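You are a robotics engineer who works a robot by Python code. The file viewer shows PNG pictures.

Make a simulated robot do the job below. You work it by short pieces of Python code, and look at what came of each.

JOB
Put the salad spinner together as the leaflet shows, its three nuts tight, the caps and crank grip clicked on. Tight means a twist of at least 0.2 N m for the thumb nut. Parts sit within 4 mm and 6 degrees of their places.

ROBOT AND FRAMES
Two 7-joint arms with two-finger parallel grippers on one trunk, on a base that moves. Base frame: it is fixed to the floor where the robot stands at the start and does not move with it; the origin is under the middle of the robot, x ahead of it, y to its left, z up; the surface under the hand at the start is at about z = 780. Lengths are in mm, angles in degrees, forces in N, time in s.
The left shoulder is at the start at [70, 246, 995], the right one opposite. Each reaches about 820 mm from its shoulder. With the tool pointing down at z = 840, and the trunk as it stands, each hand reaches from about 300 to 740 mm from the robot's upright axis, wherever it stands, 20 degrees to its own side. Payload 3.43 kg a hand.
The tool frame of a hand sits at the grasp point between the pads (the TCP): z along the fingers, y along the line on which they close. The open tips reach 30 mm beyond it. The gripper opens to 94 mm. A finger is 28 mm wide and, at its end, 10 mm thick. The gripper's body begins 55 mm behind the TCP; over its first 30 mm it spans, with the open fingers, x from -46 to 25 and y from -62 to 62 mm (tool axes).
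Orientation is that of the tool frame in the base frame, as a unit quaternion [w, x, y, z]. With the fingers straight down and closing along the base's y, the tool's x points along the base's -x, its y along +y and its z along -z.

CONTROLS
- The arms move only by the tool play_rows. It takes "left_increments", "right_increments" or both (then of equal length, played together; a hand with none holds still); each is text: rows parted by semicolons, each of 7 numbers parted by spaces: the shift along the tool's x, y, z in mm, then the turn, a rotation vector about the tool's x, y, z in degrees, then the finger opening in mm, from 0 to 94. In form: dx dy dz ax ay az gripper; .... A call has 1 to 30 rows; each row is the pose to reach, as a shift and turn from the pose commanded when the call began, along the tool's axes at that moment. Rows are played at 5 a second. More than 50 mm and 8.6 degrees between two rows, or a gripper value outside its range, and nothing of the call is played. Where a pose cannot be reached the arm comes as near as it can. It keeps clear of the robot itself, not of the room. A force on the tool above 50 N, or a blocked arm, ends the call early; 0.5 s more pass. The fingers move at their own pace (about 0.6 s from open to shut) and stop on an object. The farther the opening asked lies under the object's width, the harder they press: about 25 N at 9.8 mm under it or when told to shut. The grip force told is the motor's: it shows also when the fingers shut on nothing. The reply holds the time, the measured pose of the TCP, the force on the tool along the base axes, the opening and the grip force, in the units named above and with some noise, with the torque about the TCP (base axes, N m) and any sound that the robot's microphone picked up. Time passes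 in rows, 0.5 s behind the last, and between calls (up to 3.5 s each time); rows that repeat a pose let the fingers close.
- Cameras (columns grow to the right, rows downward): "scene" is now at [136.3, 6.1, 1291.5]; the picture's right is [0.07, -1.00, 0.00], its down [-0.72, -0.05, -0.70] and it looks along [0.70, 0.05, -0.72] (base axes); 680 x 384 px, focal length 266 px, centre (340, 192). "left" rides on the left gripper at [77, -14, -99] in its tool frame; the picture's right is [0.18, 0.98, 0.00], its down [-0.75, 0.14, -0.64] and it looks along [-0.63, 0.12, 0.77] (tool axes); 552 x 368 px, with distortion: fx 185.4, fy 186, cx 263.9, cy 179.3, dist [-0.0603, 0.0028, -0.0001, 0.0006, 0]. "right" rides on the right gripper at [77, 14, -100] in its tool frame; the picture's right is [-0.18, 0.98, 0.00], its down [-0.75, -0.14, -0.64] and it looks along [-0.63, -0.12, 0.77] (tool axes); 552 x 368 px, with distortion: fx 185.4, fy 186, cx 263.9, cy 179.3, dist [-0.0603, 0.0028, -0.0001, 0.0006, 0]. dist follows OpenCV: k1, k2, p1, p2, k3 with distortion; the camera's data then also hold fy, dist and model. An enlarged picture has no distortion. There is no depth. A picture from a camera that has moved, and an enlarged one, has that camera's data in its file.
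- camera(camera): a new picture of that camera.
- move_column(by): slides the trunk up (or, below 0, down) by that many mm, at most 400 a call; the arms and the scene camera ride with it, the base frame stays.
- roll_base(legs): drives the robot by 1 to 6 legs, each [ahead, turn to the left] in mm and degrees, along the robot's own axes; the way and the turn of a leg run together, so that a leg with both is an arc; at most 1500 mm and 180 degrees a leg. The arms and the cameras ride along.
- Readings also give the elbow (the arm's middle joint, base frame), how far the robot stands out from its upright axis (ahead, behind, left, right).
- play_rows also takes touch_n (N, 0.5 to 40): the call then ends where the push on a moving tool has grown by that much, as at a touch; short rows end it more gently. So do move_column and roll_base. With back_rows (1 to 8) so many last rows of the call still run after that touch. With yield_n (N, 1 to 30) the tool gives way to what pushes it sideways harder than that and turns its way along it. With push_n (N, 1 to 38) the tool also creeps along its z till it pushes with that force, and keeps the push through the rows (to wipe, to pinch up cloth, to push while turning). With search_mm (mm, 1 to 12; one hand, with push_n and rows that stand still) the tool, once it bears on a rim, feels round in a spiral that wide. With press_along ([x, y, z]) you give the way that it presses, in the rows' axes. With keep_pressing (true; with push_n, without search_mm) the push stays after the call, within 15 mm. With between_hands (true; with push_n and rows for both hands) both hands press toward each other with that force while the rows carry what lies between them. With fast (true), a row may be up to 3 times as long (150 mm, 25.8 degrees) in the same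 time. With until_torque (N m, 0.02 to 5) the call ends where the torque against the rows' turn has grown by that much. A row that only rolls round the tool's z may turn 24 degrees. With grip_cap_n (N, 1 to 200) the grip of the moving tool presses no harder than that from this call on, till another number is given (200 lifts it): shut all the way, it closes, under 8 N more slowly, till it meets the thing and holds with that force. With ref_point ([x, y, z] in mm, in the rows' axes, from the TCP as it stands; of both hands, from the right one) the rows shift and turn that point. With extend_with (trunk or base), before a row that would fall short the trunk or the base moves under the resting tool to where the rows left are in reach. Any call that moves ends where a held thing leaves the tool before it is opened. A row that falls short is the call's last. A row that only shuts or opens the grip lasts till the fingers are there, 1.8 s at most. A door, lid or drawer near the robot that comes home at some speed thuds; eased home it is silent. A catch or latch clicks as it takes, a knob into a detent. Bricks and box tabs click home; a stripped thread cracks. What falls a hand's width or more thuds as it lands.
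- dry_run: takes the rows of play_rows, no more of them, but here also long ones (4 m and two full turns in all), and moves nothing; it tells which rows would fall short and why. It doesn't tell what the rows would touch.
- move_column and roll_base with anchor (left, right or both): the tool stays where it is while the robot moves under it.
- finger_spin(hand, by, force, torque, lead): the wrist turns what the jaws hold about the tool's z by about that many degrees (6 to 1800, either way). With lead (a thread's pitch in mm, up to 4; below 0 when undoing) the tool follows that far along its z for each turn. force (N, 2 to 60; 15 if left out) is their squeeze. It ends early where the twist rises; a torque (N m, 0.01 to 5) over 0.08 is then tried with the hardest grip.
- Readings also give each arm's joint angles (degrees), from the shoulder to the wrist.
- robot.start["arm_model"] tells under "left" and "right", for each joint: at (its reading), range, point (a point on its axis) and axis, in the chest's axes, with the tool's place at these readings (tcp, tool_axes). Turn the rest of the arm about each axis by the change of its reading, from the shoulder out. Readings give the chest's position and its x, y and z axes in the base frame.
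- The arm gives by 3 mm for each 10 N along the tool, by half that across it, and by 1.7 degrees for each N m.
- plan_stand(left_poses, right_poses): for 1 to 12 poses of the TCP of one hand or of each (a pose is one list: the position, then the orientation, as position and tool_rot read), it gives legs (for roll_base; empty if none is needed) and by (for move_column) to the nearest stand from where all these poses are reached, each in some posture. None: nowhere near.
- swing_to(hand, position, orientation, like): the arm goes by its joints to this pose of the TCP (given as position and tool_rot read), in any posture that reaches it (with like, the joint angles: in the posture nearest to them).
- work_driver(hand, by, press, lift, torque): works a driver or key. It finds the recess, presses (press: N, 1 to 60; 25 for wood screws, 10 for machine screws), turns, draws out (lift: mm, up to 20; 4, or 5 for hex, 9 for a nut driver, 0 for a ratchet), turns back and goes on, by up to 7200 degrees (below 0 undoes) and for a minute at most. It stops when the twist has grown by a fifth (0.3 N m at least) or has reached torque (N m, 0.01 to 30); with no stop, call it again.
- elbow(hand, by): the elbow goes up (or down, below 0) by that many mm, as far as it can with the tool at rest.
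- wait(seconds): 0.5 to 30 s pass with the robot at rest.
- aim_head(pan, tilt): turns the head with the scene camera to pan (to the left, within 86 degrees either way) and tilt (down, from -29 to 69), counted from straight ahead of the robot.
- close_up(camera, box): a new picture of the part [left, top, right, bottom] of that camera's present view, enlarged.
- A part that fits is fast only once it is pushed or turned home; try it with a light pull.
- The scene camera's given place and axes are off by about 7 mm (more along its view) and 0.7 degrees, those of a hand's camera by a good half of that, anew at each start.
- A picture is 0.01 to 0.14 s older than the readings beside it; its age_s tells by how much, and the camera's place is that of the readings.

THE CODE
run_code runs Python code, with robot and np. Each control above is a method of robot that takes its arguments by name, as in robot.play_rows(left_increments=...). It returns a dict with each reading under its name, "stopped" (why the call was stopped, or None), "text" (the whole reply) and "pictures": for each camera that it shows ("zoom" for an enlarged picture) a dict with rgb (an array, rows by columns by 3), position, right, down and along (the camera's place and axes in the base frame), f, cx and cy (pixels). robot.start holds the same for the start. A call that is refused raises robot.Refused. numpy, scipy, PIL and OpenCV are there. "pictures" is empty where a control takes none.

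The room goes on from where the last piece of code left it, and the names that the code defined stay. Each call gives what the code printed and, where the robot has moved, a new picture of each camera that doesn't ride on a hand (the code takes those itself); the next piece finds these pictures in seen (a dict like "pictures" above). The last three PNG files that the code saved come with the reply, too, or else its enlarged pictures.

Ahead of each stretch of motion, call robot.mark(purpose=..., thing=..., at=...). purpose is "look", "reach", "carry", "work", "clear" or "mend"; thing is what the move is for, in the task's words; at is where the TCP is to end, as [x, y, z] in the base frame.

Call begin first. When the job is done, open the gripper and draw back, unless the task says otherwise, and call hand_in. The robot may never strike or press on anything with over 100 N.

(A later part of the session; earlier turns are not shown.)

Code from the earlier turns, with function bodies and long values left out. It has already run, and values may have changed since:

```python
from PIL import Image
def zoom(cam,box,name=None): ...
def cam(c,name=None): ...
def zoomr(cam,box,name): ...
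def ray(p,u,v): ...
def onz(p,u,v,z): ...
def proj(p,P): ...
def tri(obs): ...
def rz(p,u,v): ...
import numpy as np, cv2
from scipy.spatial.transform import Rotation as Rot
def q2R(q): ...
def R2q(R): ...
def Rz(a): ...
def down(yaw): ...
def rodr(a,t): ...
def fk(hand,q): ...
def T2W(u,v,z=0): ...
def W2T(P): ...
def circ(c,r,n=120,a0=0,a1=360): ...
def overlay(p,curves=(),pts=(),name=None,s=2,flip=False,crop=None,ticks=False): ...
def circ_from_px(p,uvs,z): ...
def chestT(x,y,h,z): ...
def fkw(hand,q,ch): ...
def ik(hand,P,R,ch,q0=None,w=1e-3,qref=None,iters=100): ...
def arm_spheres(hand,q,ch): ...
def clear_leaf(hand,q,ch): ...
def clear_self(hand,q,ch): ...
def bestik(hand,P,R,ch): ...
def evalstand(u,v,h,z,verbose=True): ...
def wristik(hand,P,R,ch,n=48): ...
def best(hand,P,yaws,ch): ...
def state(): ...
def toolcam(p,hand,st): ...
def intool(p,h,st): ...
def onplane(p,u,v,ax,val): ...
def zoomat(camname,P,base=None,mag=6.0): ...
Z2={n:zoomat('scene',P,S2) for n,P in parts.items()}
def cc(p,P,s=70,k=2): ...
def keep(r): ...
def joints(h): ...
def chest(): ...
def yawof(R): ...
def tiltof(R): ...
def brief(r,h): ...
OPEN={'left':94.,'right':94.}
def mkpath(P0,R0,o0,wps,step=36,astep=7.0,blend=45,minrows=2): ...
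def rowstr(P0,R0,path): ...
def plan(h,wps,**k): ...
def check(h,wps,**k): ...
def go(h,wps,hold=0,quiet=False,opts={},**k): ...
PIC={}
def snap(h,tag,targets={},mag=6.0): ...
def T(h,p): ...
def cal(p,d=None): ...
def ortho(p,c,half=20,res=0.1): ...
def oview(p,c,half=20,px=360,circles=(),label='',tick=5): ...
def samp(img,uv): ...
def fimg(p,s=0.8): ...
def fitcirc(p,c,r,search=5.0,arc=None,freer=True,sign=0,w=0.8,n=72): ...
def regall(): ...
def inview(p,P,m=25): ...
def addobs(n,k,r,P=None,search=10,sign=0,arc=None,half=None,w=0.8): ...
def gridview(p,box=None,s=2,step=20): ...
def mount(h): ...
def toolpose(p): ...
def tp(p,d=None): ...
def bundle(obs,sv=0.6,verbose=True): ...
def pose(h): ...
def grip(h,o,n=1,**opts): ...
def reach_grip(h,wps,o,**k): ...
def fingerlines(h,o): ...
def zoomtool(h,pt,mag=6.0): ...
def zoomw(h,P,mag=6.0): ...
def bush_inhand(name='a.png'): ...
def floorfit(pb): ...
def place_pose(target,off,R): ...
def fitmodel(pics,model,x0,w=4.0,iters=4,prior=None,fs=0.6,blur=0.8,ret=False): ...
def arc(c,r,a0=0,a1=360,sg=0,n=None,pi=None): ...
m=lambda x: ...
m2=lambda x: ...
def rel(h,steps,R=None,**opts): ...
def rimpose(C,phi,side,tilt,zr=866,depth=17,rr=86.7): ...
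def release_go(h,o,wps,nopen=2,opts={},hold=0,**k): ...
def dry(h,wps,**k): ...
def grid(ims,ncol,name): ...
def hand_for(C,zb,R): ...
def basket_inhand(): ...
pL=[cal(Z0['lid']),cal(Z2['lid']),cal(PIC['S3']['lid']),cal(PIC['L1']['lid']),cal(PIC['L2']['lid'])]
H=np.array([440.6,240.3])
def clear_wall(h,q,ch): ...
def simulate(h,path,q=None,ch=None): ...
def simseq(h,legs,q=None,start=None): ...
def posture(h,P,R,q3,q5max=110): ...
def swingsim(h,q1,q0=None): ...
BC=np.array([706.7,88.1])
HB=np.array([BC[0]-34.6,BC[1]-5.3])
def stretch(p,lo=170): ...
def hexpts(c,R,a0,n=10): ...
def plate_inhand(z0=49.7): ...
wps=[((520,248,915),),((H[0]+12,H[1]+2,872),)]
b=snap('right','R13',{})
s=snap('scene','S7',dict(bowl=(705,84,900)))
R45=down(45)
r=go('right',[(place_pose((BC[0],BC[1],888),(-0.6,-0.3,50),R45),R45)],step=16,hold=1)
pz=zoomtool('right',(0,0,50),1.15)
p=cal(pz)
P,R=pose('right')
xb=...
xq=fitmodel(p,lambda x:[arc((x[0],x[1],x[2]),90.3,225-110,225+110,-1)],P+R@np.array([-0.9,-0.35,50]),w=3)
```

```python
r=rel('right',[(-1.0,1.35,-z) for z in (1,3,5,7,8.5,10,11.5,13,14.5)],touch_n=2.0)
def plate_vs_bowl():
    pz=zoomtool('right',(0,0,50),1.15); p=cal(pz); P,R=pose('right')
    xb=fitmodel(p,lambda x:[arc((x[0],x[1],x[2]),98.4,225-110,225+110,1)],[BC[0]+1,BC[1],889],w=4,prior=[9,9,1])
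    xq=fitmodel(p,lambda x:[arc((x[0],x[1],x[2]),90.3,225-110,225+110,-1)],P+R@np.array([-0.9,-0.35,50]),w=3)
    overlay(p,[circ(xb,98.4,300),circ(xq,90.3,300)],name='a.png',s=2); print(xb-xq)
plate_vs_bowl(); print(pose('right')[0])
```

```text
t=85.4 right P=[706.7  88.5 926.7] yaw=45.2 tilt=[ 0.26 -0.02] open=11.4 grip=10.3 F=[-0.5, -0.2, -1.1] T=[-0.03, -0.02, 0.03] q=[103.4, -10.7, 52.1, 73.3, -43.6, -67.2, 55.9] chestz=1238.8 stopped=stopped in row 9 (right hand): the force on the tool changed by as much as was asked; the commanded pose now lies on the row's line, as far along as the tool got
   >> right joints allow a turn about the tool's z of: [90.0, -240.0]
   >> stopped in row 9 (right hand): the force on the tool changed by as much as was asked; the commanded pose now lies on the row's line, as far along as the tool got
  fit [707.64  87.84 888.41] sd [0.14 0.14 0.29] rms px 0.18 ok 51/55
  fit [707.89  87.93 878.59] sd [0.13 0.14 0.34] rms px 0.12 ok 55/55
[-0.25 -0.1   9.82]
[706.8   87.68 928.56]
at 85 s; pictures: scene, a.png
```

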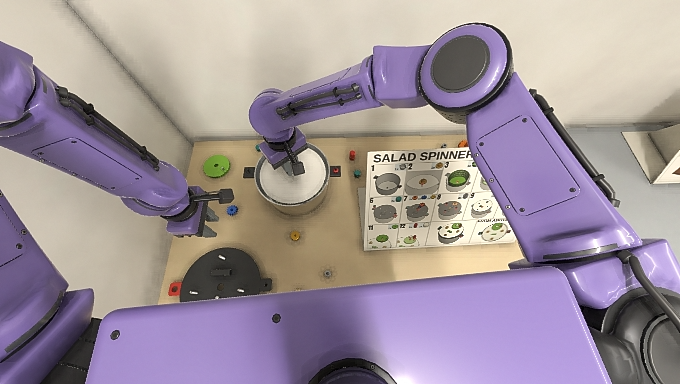

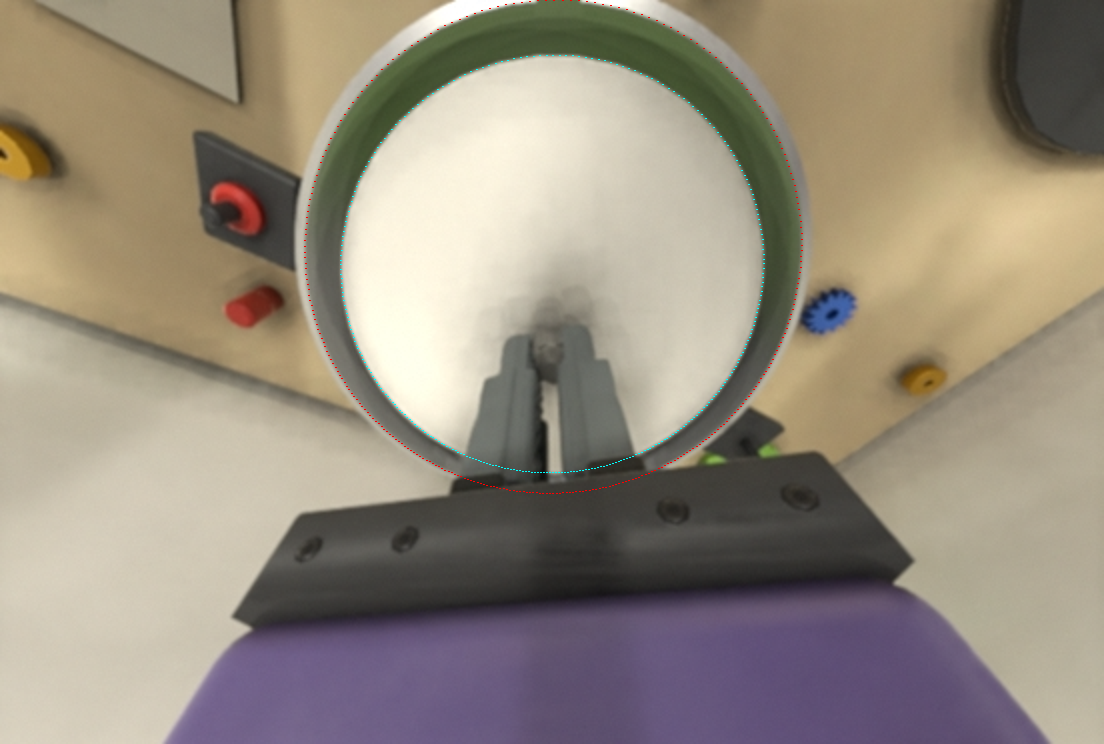

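```python
P,R=pose('right'); BC=np.array([707.2,87.9])
wps=[((P[0],P[1],990),None,26),((760,-20,1110),down(70),30),((800,-120,1130),down(95),32)]
print(dry('right',wps,step=38,blend=60))
robot.mark(purpose='clear',thing='drive plate',at=[800,-120,1130])
r=release_go('right',24,wps,step=38,blend=60)
s=snap('scene','S8',dict(bowl=(707,88,890),rh=(T('right',(0,0,-70)),3),lh=(T('left',(0,0,-70)),4)))
b=snap('right','R14',dict(bowl=((707,88,890),3.5),teal=(780,-70,800),tabR=(725,-28,895)))
grid([s['bowl']['rgb'],s['rh']['rgb'],s['lh']['rgb']],2,'a.png'); grid([b[k]['rgb'] for k in ('base','bowl','teal','tabR')],2,'b.png')
```

```text
(12, {'leaf': (99, 'cam'), 'own': 222, 'wall': 65, 'err': 0.0, 'q': array([119.,  33.,  66.,  94., -36., -99.,   1.])}, 'every row is in reach')
t=89.0 right P=[ 800.5 -120.9 1127.9] yaw=94.8 tilt=[-0.08 -0.08] open=32.5 grip=0.1 F=[-0.7, -0.2, -0.2] T=[0.01, 0.04, 0.01] q=[119.3, 33.0, 65.7, 94.1, -35.9, -98.3, 0.9] chestz=1238.5 stopped=None
   >> right joints allow a turn about the tool's z of: [230.0, -220.0]
   leaflet clearance (140, 'body')
at 89 s; pictures: scene, a.png, b.png
```

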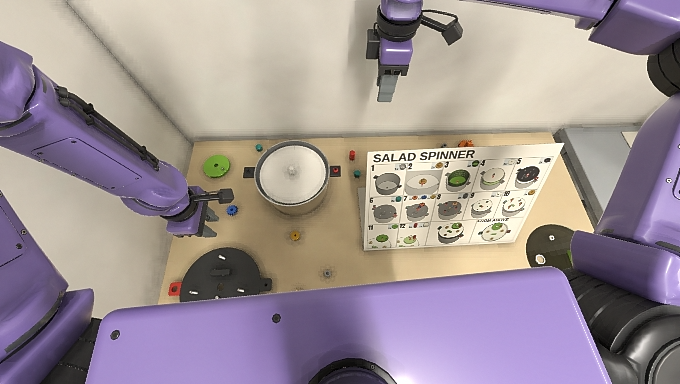

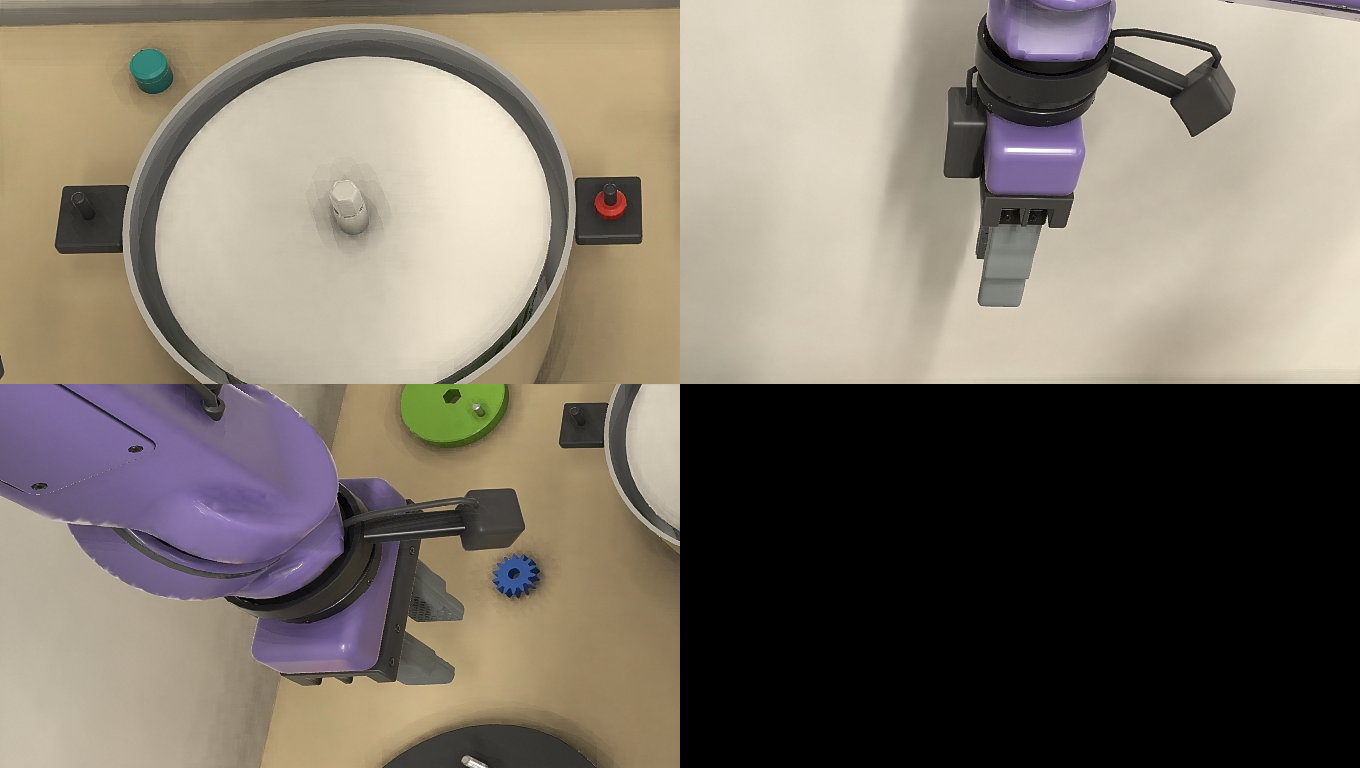

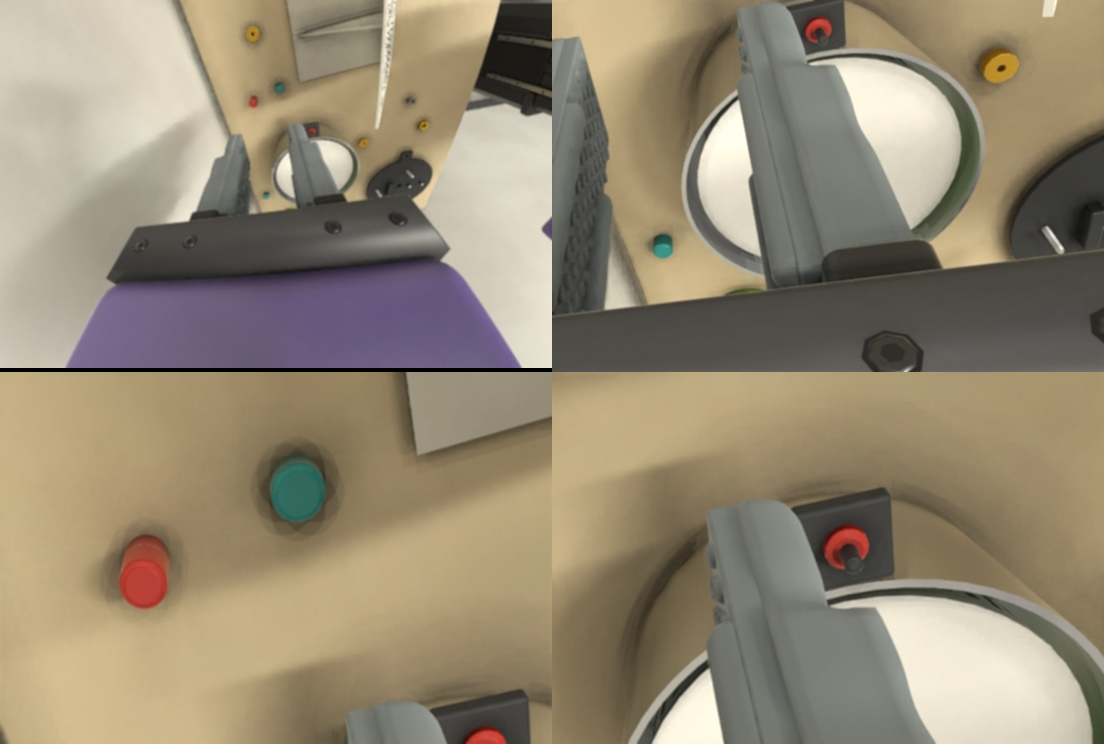

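```python
ps=cal(s['bowl']); pr_=cal(b['tabR'])
ims=[oview(ps,(725,-27.6,z),18,360,label='S red %d'%z) for z in (894,908)]+[oview(pr_,(725,-27.6,z),18,360,label='R red %d'%z) for z in (894,908)]+[oview(ps,(689,203.5,z),18,360,label='S blk %d'%z) for z in (889.5,908)]
grid(ims,4,'a.png')
robot.mark(purpose='reach',thing='lid',at=[H[0],H[1],818])
r=go('left',[((H[0]+10,H[1]+1.5,870),down(98.7),28)],step=24,hold=1); print(r['left_elbow'],clear_wall('left',joints('left'),chest()))
a=snap('left','L11',dict(lid=((415,235,790),1.5),handle=((H[0],H[1],795),4),hole=((400,234,790),5),tab=(424,120,786)))
grid([a[k]['rgb'] for k in ('base','lid','handle','hole')],2,'b.png')
```

```text
t=90.6 left P=[450.5 242.5 871.7] yaw=98.6 tilt=[0.16 0.01] open=27.9 grip=0.0 F=[-0.9, -0.6, 0.3] T=[0.02, 0.0, -0.01] q=[129.1, 15.6, -10.0, 143.6, 1.5, 18.9, 58.0] chestz=1238.6 stopped=None
   >> left joints allow a turn about the tool's z of: [150.0, -220.0]
   leaflet clearance (281, 'cam')
[500.5, 285.2, 1390.7] 102
at 91 s; pictures: scene, a.png, b.png
```

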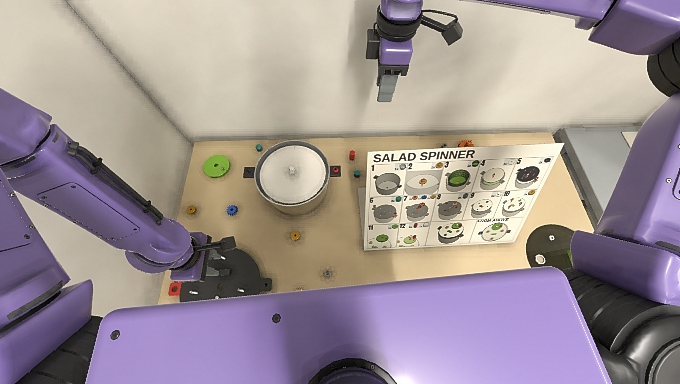

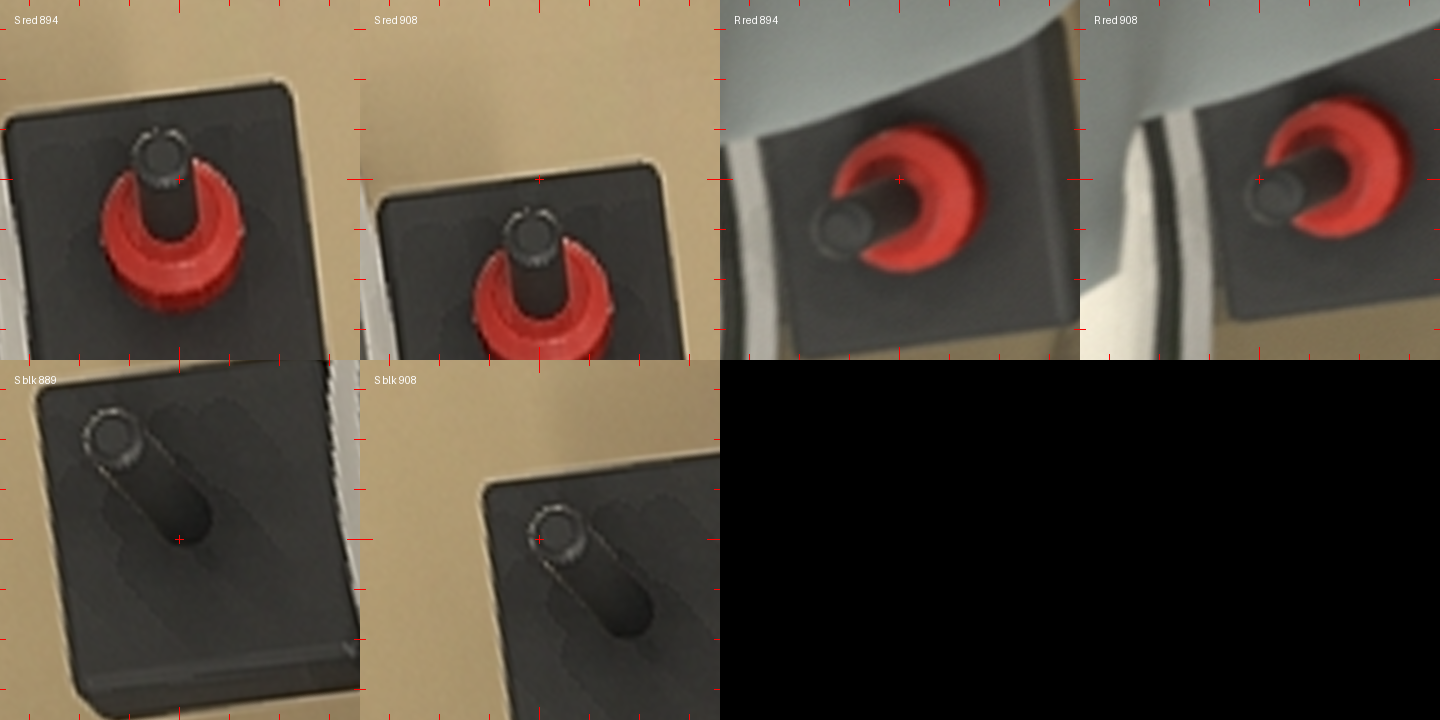

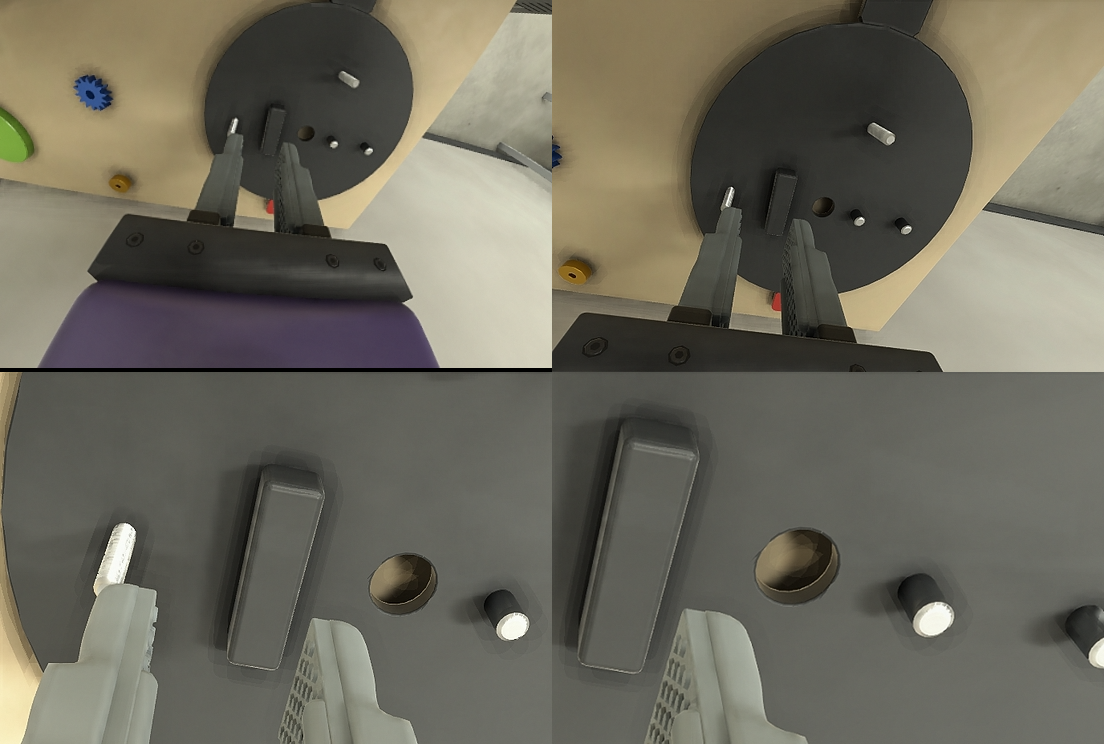

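```python
a2=snap('left','L11b',dict(posts=(362,228,795),stud=(505,250,800),studR=(403,173,800)))
regall()
views={'L11':[cal(a['hole']),cal(a['handle']),cal(a2['posts']),cal(a2['stud']),cal(a2['studR']),cal(a['tab']),cal(a['lid'])],'L1':[pL[3]],'L2':[pL[4]],'S2':[cal(Z2['lid']),cal(Z2['lidR']),cal(Z2['lidB'])],'S0':[pL[0]]}
def pick(ps,P):
    c=[p for p in ps if inview(p,P,18)]; return max(c,key=lambda p:p['f']) if c else None
F=dict(hole=((406,235,786),8.5),postB=((380.3,231,798),3.1),postO=((340.5,225,798),3.1),tabK=((423.7,119.3,786),3.6),tabR=((388.3,350.7,786),7.6))
ims=[];FM={}
for n,(P,r0) in F.items():
    for v,ps in views.items():
        p=pick(ps,P)
        if p is None or (v=='L11' and n=='tabR'): ims.append(np.zeros((150,150,3),np.uint8)); continue
        c,rr,e,ok=fitcirc(p,P,r0,search=3.5,sign=-1 if n.startswith('post') else 0,w=0.6); FM[n,v]=(p,proj(p,c)[0],c)
        ims.append(oview(p,c,12,150,[(c[0],c[1],rr)],f'{n} {v} {rr:.2f}',tick=50))
grid(ims,5,'a.png')
for k,v in FM.items(): print(k,v[2], v[2]-FM['hole',k[1]][2])
x=fitmodel(cal(a['lid']),lambda x:[arc((x[0],x[1],x[2]),x[3],-60,5,1),arc((x[0],x[1],x[2]),x[3],130,255,1)],[406,235,786,103],w=4,prior=[9,9,.3,9])
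```

```text
('hole', 'L11') [402.78 236.06 786.  ] [0. 0. 0.]
('hole', 'L1') [405.53 233.62 786.  ] [0. 0. 0.]
('hole', 'L2') [405.54 235.19 786.  ] [0. 0. 0.]
('hole', 'S2') [407.04 236.67 786.  ] [0. 0. 0.]
('hole', 'S0') [408.31 237.25 786.  ] [0. 0. 0.]
('postB', 'L11') [375.66 232.18 798.  ] [-27.12  -3.88  12.  ]
('postB', 'L1') [378.9  229.16 798.  ] [-26.63  -4.46  12.  ]
('postB', 'L2') [379.25 230.86 798.  ] [-26.29  -4.34  12.  ]
('postB', 'S2') [380.62 232.63 798.  ] [-26.43  -4.04  12.  ]
('postB', 'S0') [382.04 233.46 798.  ] [-26.27  -3.79  12.  ]
('postO', 'L11') [336.36 226.22 798.  ] [-66.42  -9.83  12.  ]
('postO', 'L2') [340.6  225.02 798.  ] [-64.95 -10.17  12.  ]
('postO', 'S2') [342.52 226.82 798.  ] [-64.53  -9.84  12.  ]
('postO', 'S0') [343.37 227.51 798.  ] [-64.94  -9.74  12.  ]
('tabK', 'L1') [423.42 118.42 786.  ] [  17.89 -115.2     0.  ]
('tabK', 'L2') [423.2  120.07 786.  ] [  17.66 -115.12    0.  ]
('tabK', 'S2') [424.57 120.97 786.  ] [  17.52 -115.69    0.  ]
('tabK', 'S0') [425.87 121.3  786.  ] [  17.56 -115.95    0.  ]
('tabR', 'L1') [387.98 349.46 786.  ] [-17.55 115.84   0.  ]
('tabR', 'L2') [387.87 351.24 786.  ] [-17.67 116.05   0.  ]
('tabR', 'S2') [389.23 352.07 786.  ] [-17.82 115.4    0.  ]
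('tabR', 'S0') [390.44 352.89 786.  ] [-17.87 115.64   0.  ]
  fit [403.43 235.74 786.   104.18] sd [0.19 0.33 0.3  0.26] rms px 0.20 ok 47/47
at 91 s; pictures: a.png
```

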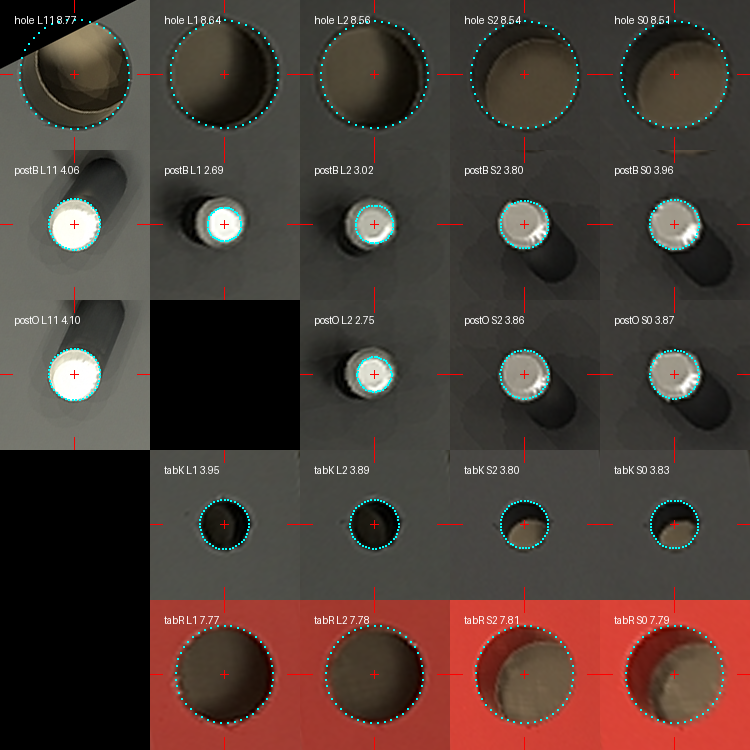

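```python
for v in ('L1','L2','S2','S0'):
    c=FM['hole',v][2]; x=fitmodel(views[v][0],lambda x:[arc((x[0],x[1],786),x[2],-60,75,1),arc((x[0],x[1],786),x[2],120,250,1)],[c[0],c[1],103],w=3)
x=fitmodel(cal(a['lid']),lambda x:[arc((x[0],x[1],x[2]),103.0,-60,5,1),arc((x[0],x[1],x[2]),103.0,130,255,1)],[403.4,235.7,787],w=4)
LC=x.copy(); LY=188.72
def L2W(C,yaw,p): return np.array([C[0],C[1],C[2]])+Rz(yaw)@np.array(p,float)
def lview(p,C,yaw,pl_,half,px=360,circles=(),label=''):
    """rectified view in the lid's frame (up = toward the crank post)"""
    q=dict(p); Rr=Rz(-yaw); q['position']=Rr@(p['position']-np.array(C))
    for k in ('right','down','along'): q[k]=Rr@p[k]
    return oview(q,pl_,half,px,circles,label)
def inframe(p,C,Rr):
    q=dict(p); q['position']=Rr.T@(p['position']-np.array(C))
    for k in ('right','down','along'): q[k]=Rr.T@p[k]
    return q
ims=[lview(cal(a['handle']),LC,LY,(-35,0,z),30,480,label='handle %d'%z) for z in (0,14)]
ims+=[lview(cal(a2['studR']),LC,LY,(12,60,z),15,480,label='studK %d'%z) for z in (0,)]
ims+=[lview(cal(a2['stud']),LC,LY,(-72,0,z),15,480,label='studN %d'%z) for z in (0,)]
ims+=[lview(cal(a2['posts']),LC,LY,(46,0,z),30,480,label='posts %d'%z) for z in (0,12)]
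grid(ims,3,'a.png')
```

```text
fit [404.48 234.85 104.14] sd [0.4  0.37 0.28] rms px 0.18 ok 27/65
  fit [405.58 235.82 102.79] sd [0.2  0.38 0.27] rms px 0.16 ok 32/65
  fit [406.97 236.66 102.53] sd [0.19 0.16 0.13] rms px 0.16 ok 29/65
  fit [408.23 237.19 102.8 ] sd [0.16 0.21 0.13] rms px 0.17 ok 49/65
  fit [404.21 234.97 788.  ] sd [0.19 0.22 0.32] rms px 0.20 ok 47/47
at 91 s; pictures: a.png
```

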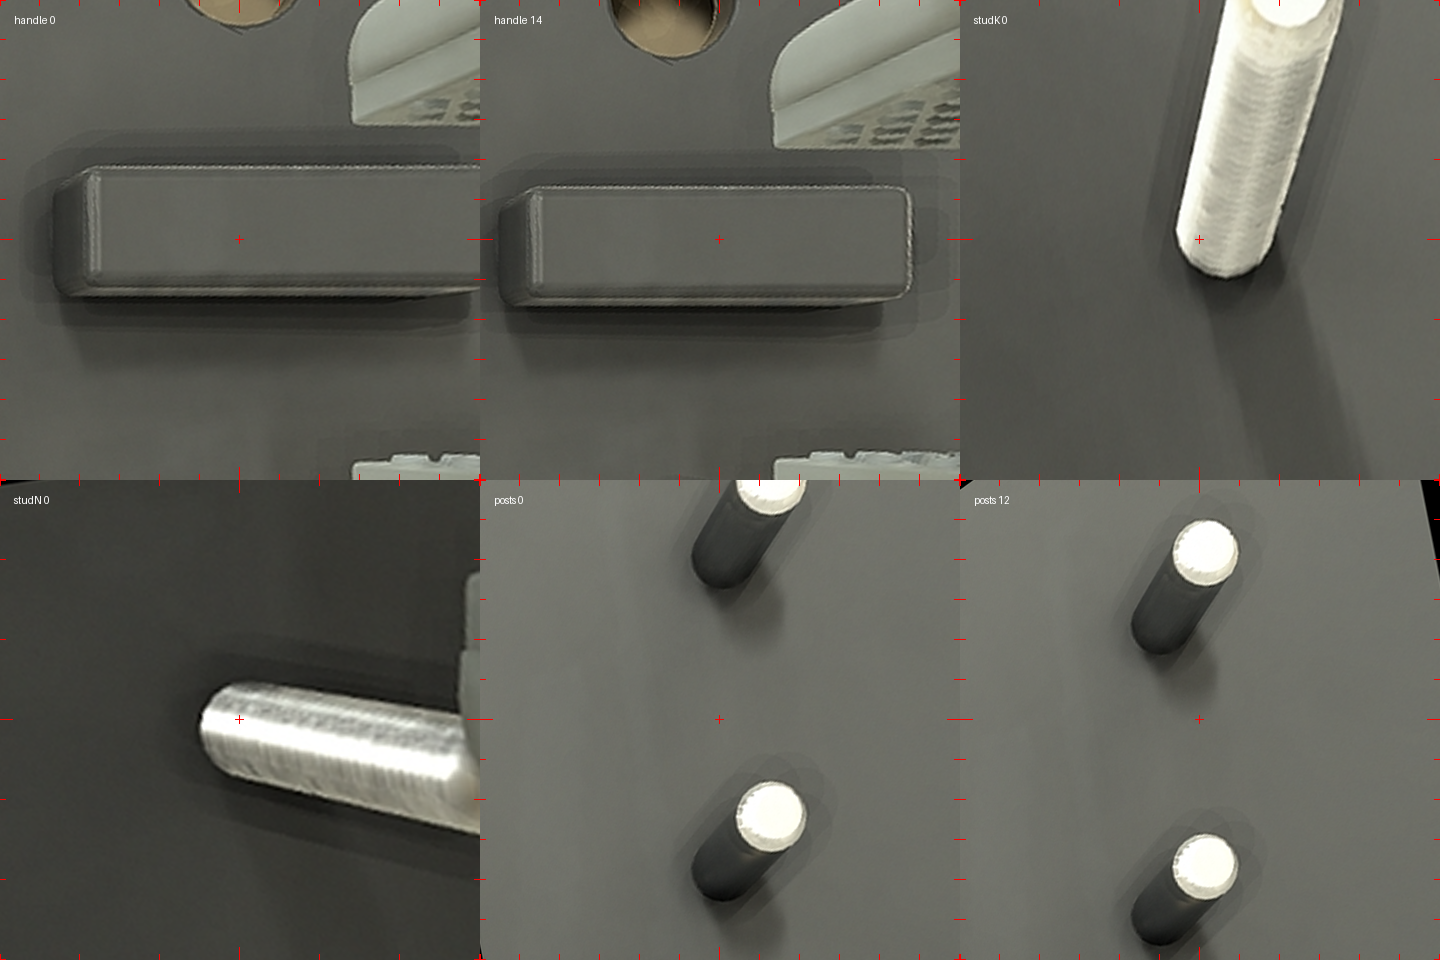

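```python
Hc=L2W(LC,LY,(-35.3,0,0)); print(Hc)
wps=[((Hc[0],Hc[1],850),down(98.72),25),((Hc[0],Hc[1],820.5),None,24)]
print(dry('left',wps,step=14,blend=10))
r=go('left',wps,step=14,blend=10,hold=1); print(clear_wall('left',joints('left'),chest()))
P,R=pose('left')
def lid_pose(x0,name=None,h='left',tiltfree=False):
    """lid's frame in the tool frame: (x,y,z,yaw,rx,ry), from hole, posts and rim"""
    def frame(x): return np.array(x[:3]),Rot.from_rotvec(np.radians([x[4],x[5],0])).as_matrix()@Rz(x[3])@np.diag([1,-1,-1.])
    C,Rl=frame(x0)
    ps=[tp(zoomtool(h,C+Rl@np.array(q),m)) for q,m in (((8,0,3),6),((62,0,8),6),((10,30,0),1.35))]
    def m(x):
        C,Rl=frame(x); out=[]
        for (P,N,sg,pi) in [arc((0,0,0),8.55,0,360,0,pi=0),arc((26.6,0,12.4),3.95,0,360,-1,pi=0,n=40),arc((65.7,0,12.4),3.95,0,360,-1,pi=1,n=40),arc((0,0,0),102.8,-55,60,1,pi=2),arc((0,0,-7),102.8,115,150,1,pi=2),arc((0,0,0),102.8,170,215,1,pi=2)]:
            out.append((P@Rl.T+C,N@Rl.T,sg,pi))
        return out
    x=fitmodel(ps,m,x0,w=12,iters=6,prior=[9,9,9,9]+([3,3] if tiltfree else [.1,.1]))
    if name: grid([np.array(overlay(ps[i],[c[0] for c in m(x)],s=1)) for i in range(3)],2,name)
    return x,frame(x)
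c0=R.T@(np.array([403.5,235.2,788])-P); print(c0)
xl,(Cl,Rl)=lid_pose([*c0,90,0,0],'a.png')
```

```text
[439.11 240.32 788.  ]
(6, {'leaf': (274, 'cam'), 'own': 131, 'wall': 87, 'err': 0.0, 'q': array([116.,  19.,  -7., 137.,  -2.,  26.,  56.])}, 'every row is in reach')
t=92.5 left P=[438.1 238.6 822.4] yaw=98.8 tilt=[-0.16 -0.01] open=24.4 grip=0.0 F=[-1.1, -0.9, 4.3] T=[0.0, -0.03, -0.02] q=[115.9, 18.8, -6.8, 137.2, -1.4, 26.2, 55.8] chestz=1238.6 stopped=None
   >> left joints allow a turn about the tool's z of: [140.0, -210.0]
   leaflet clearance (274, 'cam')
87
[-2.43 36.59 33.33]
  fit [-0.08 34.56 30.89 90.18  0.62 -0.06] sd [0.08 0.08 0.14 0.08 0.1  0.14] rms px 0.58 ok 177/222
at 93 s; pictures: scene, a.png
```

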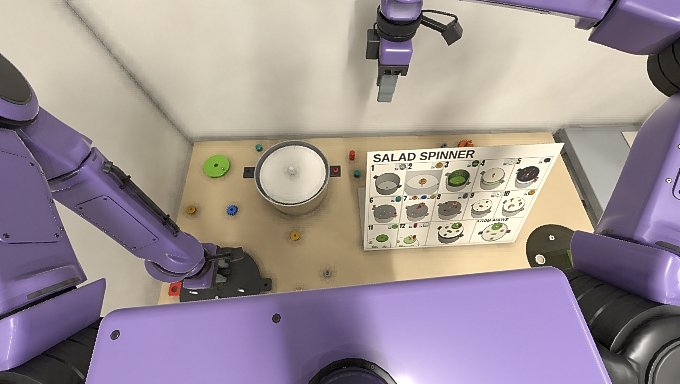

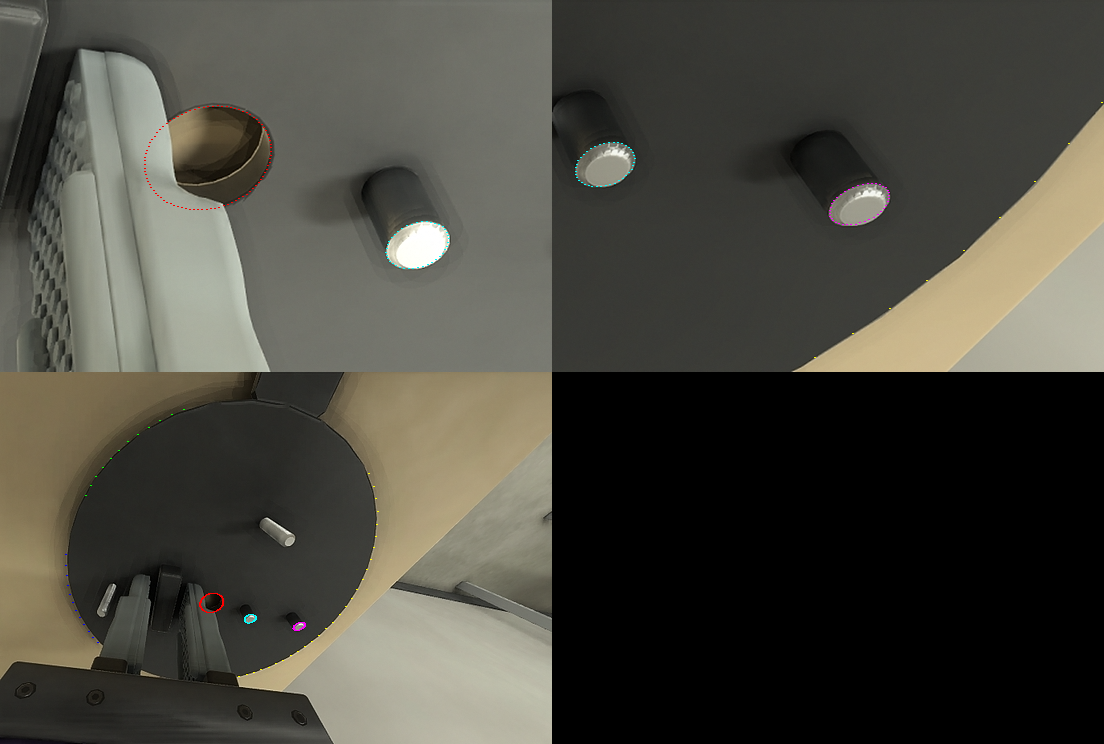

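```python
r=keep(robot.play_rows(left_increments='0 -0.6 -2.4 0 0 0 22; 0 -0.6 -2.4 0 0 0 0; 0 -0.6 -2.4 0 0 0 0',grip_cap_n=25)); OPEN['left']=0; brief(r,'left')
LD=dict(tab=116.2,rim=102.1,pB=26.4,pO=65.2,hole=8.5)
def lid_pose(x0,name=None,h='left',tiltfree=True,w=10):
    def frame(x): return np.array(x[:3]),Rot.from_rotvec(np.radians([x[4],x[5],0])).as_matrix()@Rz(x[3])@np.diag([1,-1,-1.])
    C,Rl=frame(x0)
    ps=[tp(zoomtool(h,C+Rl@np.array(q),m)) for q,m in (((8,0,3),6),((62,0,8),6),((10,30,0),1.35),((12,58,14),6))]
    def m(x):
        C,Rl=frame(x); out=[]
        for (P,N,sg,pi) in [arc((0,0,0),LD['hole'],-60,110,0,pi=0),arc((LD['pB'],0,12.4),3.95,0,360,-1,pi=0,n=40),arc((LD['pO'],0,12.4),3.95,0,360,-1,pi=1,n=40),arc((0,0,0),LD['rim'],-55,70,1,pi=2,n=60),arc((0,0,0),LD['rim'],110,215,1,pi=2,n=50)]:
            out.append((P@Rl.T+C,N@Rl.T,sg,pi))
        return out
    x=fitmodel(ps,m,x0,w=w,iters=6,prior=[9,9,9,9]+([3,3] if tiltfree else [.02,.02]))
    if name: grid([np.array(overlay(ps[i],[c[0] for c in m(x)],s=1)) for i in range(4)],2,name)
    return x,frame(x),ps
xl0,(Cl,Rl),ps0=lid_pose([0,35.2,31.5,90,0,0],'a.png')
P,R=pose('left'); print('lid up in world',np.degrees(R@Rl[:,2])[:2],P+R@Cl)
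robot.mark(purpose='carry',thing='lid',at=[HB[0],HB[1],927])
r=go('left',[(P+[4,0,28],)],step=12,hold=1)
xl,(Cl,Rl),ps1=lid_pose(xl0,'b.png'); P,R=pose('left'); print('lid up in world',np.degrees(R@Rl[:,2])[:2],P+R@Cl)
```

```text
t=94.1 left P=[440.2 240.  824.5] yaw=98.8 tilt=[-0.16 -0.01] open=13.5 grip=25.4 F=[0.5, -0.3, -0.1] T=[0.02, -0.06, -0.01] q=[116.4, 18.8, -6.9, 137.4, -1.4, 26.1, 55.8] chestz=1238.5 stopped=None
   >> left_mean force: [0.17, 0.0, -0.04]
   >> right_mean force: [-0.36, 0.1, 0.27]
   >> left joints allow a turn about the tool's z of: [140.0, -210.0]
  fit [ 0.13 35.1  30.99 90.08  0.3  -0.09] sd [0.06 0.06 0.09 0.08 0.08 0.16] rms px 0.46 ok 216/232
lid up in world [-0.22 -0.07] [405.53 234.68 792.4 ]
t=95.2 left P=[444.9 242.  852.4] yaw=98.8 tilt=[-0.16 -0.01] open=13.5 grip=25.3 F=[0.2, -0.8, -2.4] T=[0.01, -0.06, 0.0] q=[123.9, 17.1, -8.7, 141.4, 0.8, 22.2, 56.4] chestz=1238.5 stopped=None
   >> left joints allow a turn about the tool's z of: [140.0, -280.0]
   leaflet clearance (277, 'cam')
  fit [ 0.35 35.29 31.12 90.44  0.39 -0.2 ] sd [0.06 0.05 0.08 0.08 0.08 0.16] rms px 0.55 ok 220/232
lid up in world [-0.32 -0.21] [410.46 236.51 821.17]
at 95 s; pictures: scene, a.png, b.png
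```

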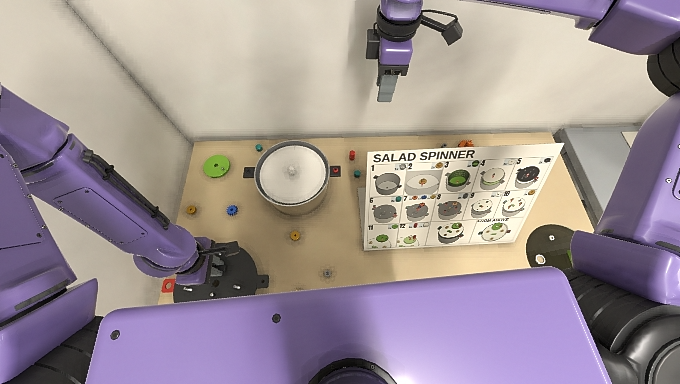

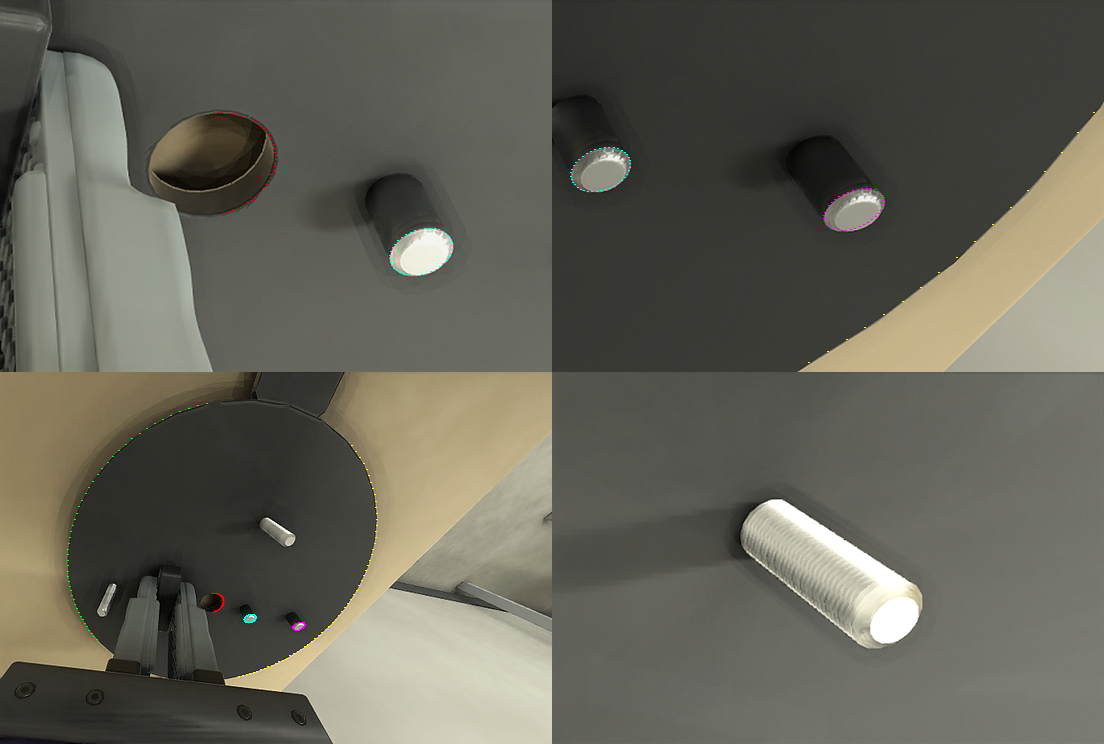

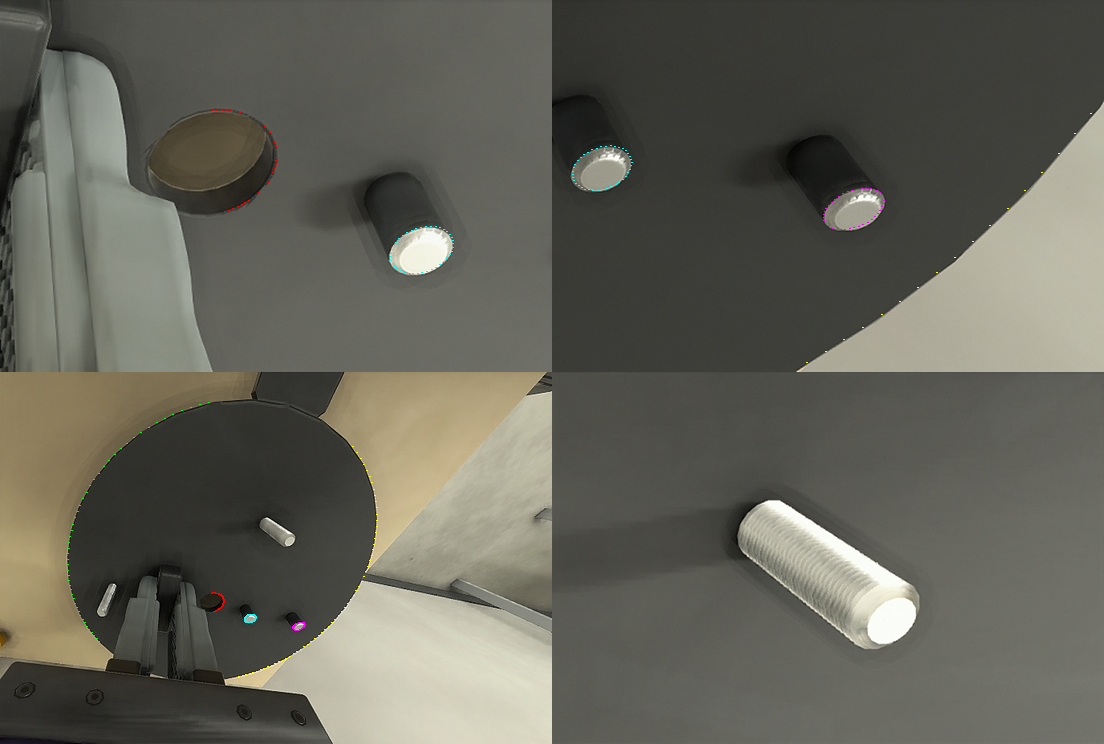

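```python
BY=7.5; BC=np.array([706.6,88.1]); lid_t=np.array([0.1,35.1,31.5])
Rf=down(BY-90); Pf=lambda ztop: np.array([BC[0],BC[1],ztop])-Rf@lid_t
print(Pf(895.5))
P,R=pose('left')
wps=[((475,243,890),down(92)),((525,235,950),down(50)),((590,165,972),down(-15)),(Pf(938),down(BY-90)),]
print(dry('left',wps,step=36,astep=7.8,blend=50))
```

```text
[671.81  83.42 927.  ]
(26, {'leaf': (139, 'body'), 'own': 124, 'wall': 105, 'err': 0.0, 'q': array([131.,  11.,  33., 112., -42., -46., -20.])}, "left hand would fall short: row 26 (row 26: the arm would meet the robot's body; short by 2.0 mm and 122.0 degrees; another posture of the arm reaches the last pose; with extend_with the robot looks for a place from which the rows are in reach)")
at 95 s; pictures: scene
```

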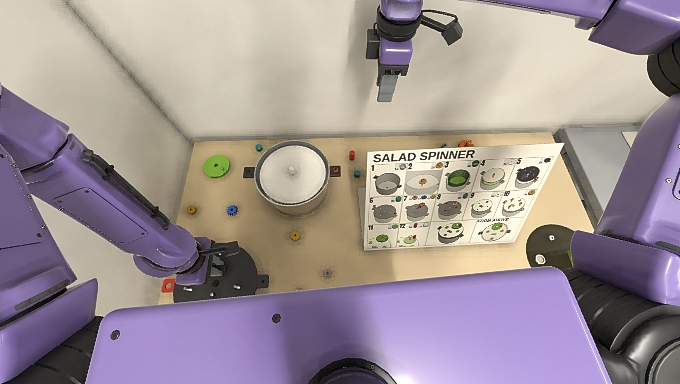

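```python
def rowstr(P0,R0,path):
    out=[];prev=np.zeros(3)
    for P,R,o in path:
        d=R0.T@(P-P0); a=np.degrees(Rot.from_matrix(R0.T@R).as_rotvec()); n=np.linalg.norm(a)
        if n>90:
            alt=a*(n-360)/n
            if np.linalg.norm(alt-prev)<np.linalg.norm(a-prev): a=alt
        prev=a; out.append(' '.join(f'{x:.2f}' for x in (*d,*a,o)))
    return '; '.join(out)
d=dry('left',wps,step=36,astep=7.8,blend=50); print(d)
if d[2]=='every row is in reach':
    r=go('left',wps,step=36,astep=7.8,blend=50,hold=1)
    xl,(Cl,Rl),ps1=lid_pose(xl0,'b.png'); P,R=pose('left'); print('lid up in world',np.degrees(R@Rl[:,2])[:2],P+R@Cl)
    s=snap('scene','S9',dict(bowl=(707,88,910))); Image.fromarray(s['bowl']['rgb']).save('a.png')
```

```text
(26, {'leaf': (139, 'body'), 'own': 124, 'wall': 105, 'err': 0.0, 'q': array([131.,  11.,  33., 112., -42., -46., -20.])}, 'every row is in reach')
t=101.1 left P=[672.7  80.4 969. ] yaw=-82.0 tilt=[-0.01  0.16] open=13.5 grip=25.3 F=[1.0, 0.7, -2.7] T=[-0.02, 0.1, 0.07] q=[130.3, 10.4, 32.6, 111.9, -41.9, -45.8, -19.4] chestz=1240.0 stopped=None
   >> left joints allow a turn about the tool's z of: [180.0, -140.0]
   leaflet clearance (137, 'body')
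  fit [ 0.25 35.02 30.97 90.1   0.28 -0.22] sd [0.05 0.06 0.08 0.08 0.08 0.19] rms px 0.49 ok 225/232
lid up in world [0.27 0.16] [706.9   85.06 937.68]
at 101 s; pictures: scene, b.png, a.png
```

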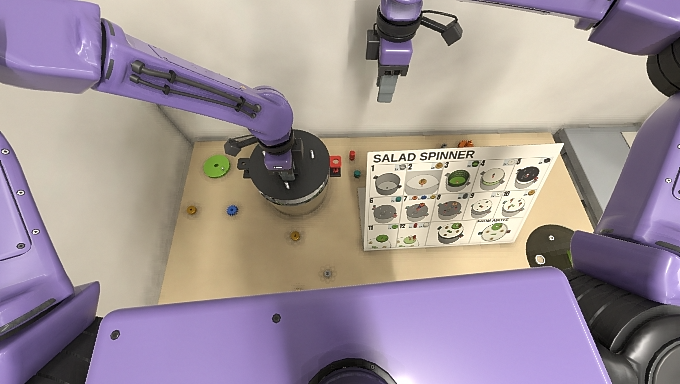

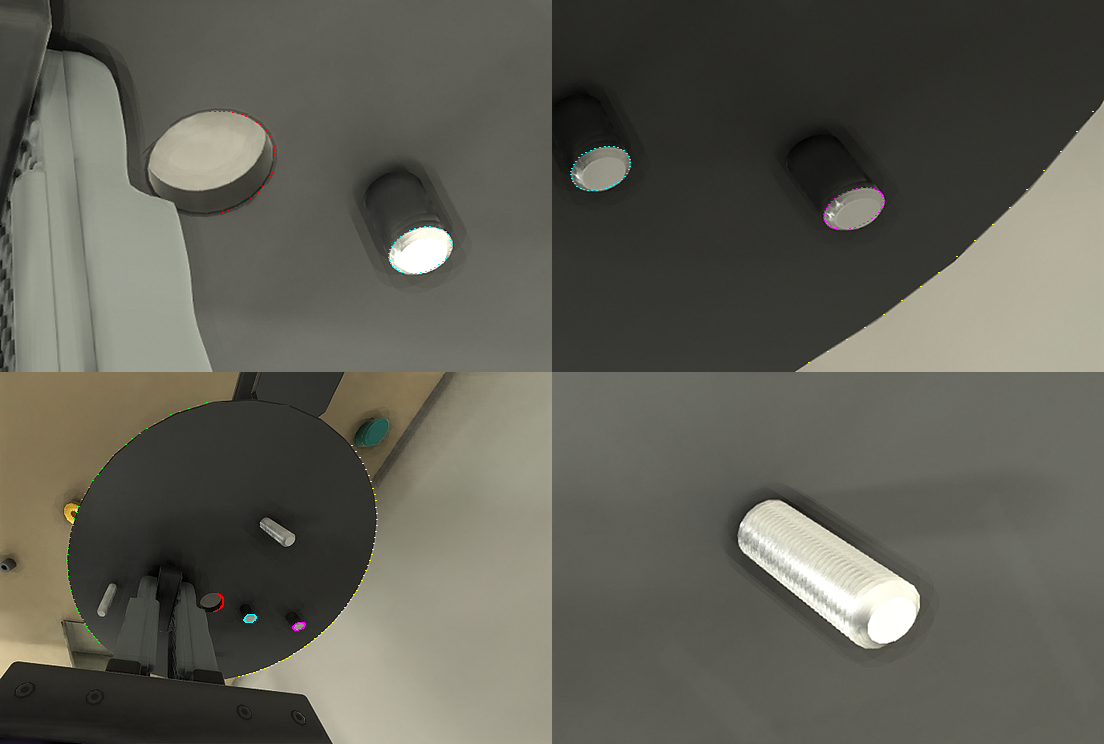

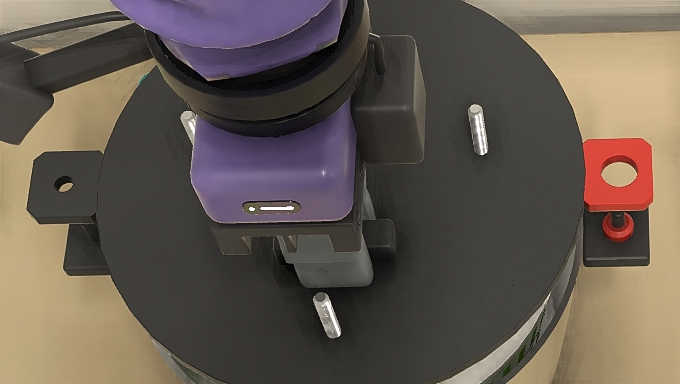

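```python
def lid_vs_bowl(zt,name='a.png'):
    ps=cal(zoomw('scene',(707,88,905))); pr_=cal(zoomw('right',(722,-28,905)))
    red0=np.array([BC[0]+116*np.sin(np.radians(BY)),BC[1]-116*np.cos(np.radians(BY))]); blk0=2*BC-red0
    out={};ims=[]
    for n,p,P,r0,sg,ar in (('hR_s',ps,(*red0,zt),7.75,0,None),('hK_s',ps,(*blk0,zt),3.85,0,None),('hR_r',pr_,(*red0,zt),7.75,0,None)):
        c,rr,e,ok=fitcirc(p,P,r0,search=4.5,sign=sg,arc=ar,w=0.6); out[n]=c; ims.append(oview(p,c,18,360,[(c[0],c[1],rr)],f'{n} {rr:.2f}'))
    grid(ims,3,name); return out,ps,pr_
o,ps,pr_=lid_vs_bowl(937.7); print(o, np.linalg.norm(o['hR_s']-o['hK_s']))
def tabinfo(o):
    d=o['hK_s']-o['hR_s']; return (o['hK_s']+o['hR_s'])/2,np.degrees(np.arctan2(-d[0],d[1]))
print(tabinfo(o))
def collar(p,c0,arcs): 
    return fitmodel(p,lambda x:[arc((x[0],x[1],892),7.05,a0,a1,(-1,0.5,0.5),n=24) for a0,a1 in arcs],c0,w=5)
print(collar(cal(PIC['S8']['bowl']),[721.3,-26.8],[(60,125),(235,300)]),collar(ps,[721.3,-26.8],[(60,125),(235,300)]))
Image.fromarray(pr_['rgb']).save('b.png')
```

```text
{'hR_s': array([721.92, -27.59, 937.7 ]), 'hK_s': array([690.11, 201.93, 937.7 ]), 'hR_r': array([724.33, -28.59, 937.7 ])} 231.71378787951957
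(array([706.01,  87.17, 937.7 ]), np.float64(7.888616295153371))
  fit [721.14 -26.72] sd [0.24 0.08] rms px 0.26 ok 48/48
  fit [721.2  -26.66] sd [0.25 0.08] rms px 0.33 ok 48/48
[721.14 -26.72] [721.2  -26.66]
at 101 s; pictures: a.png, b.png
```

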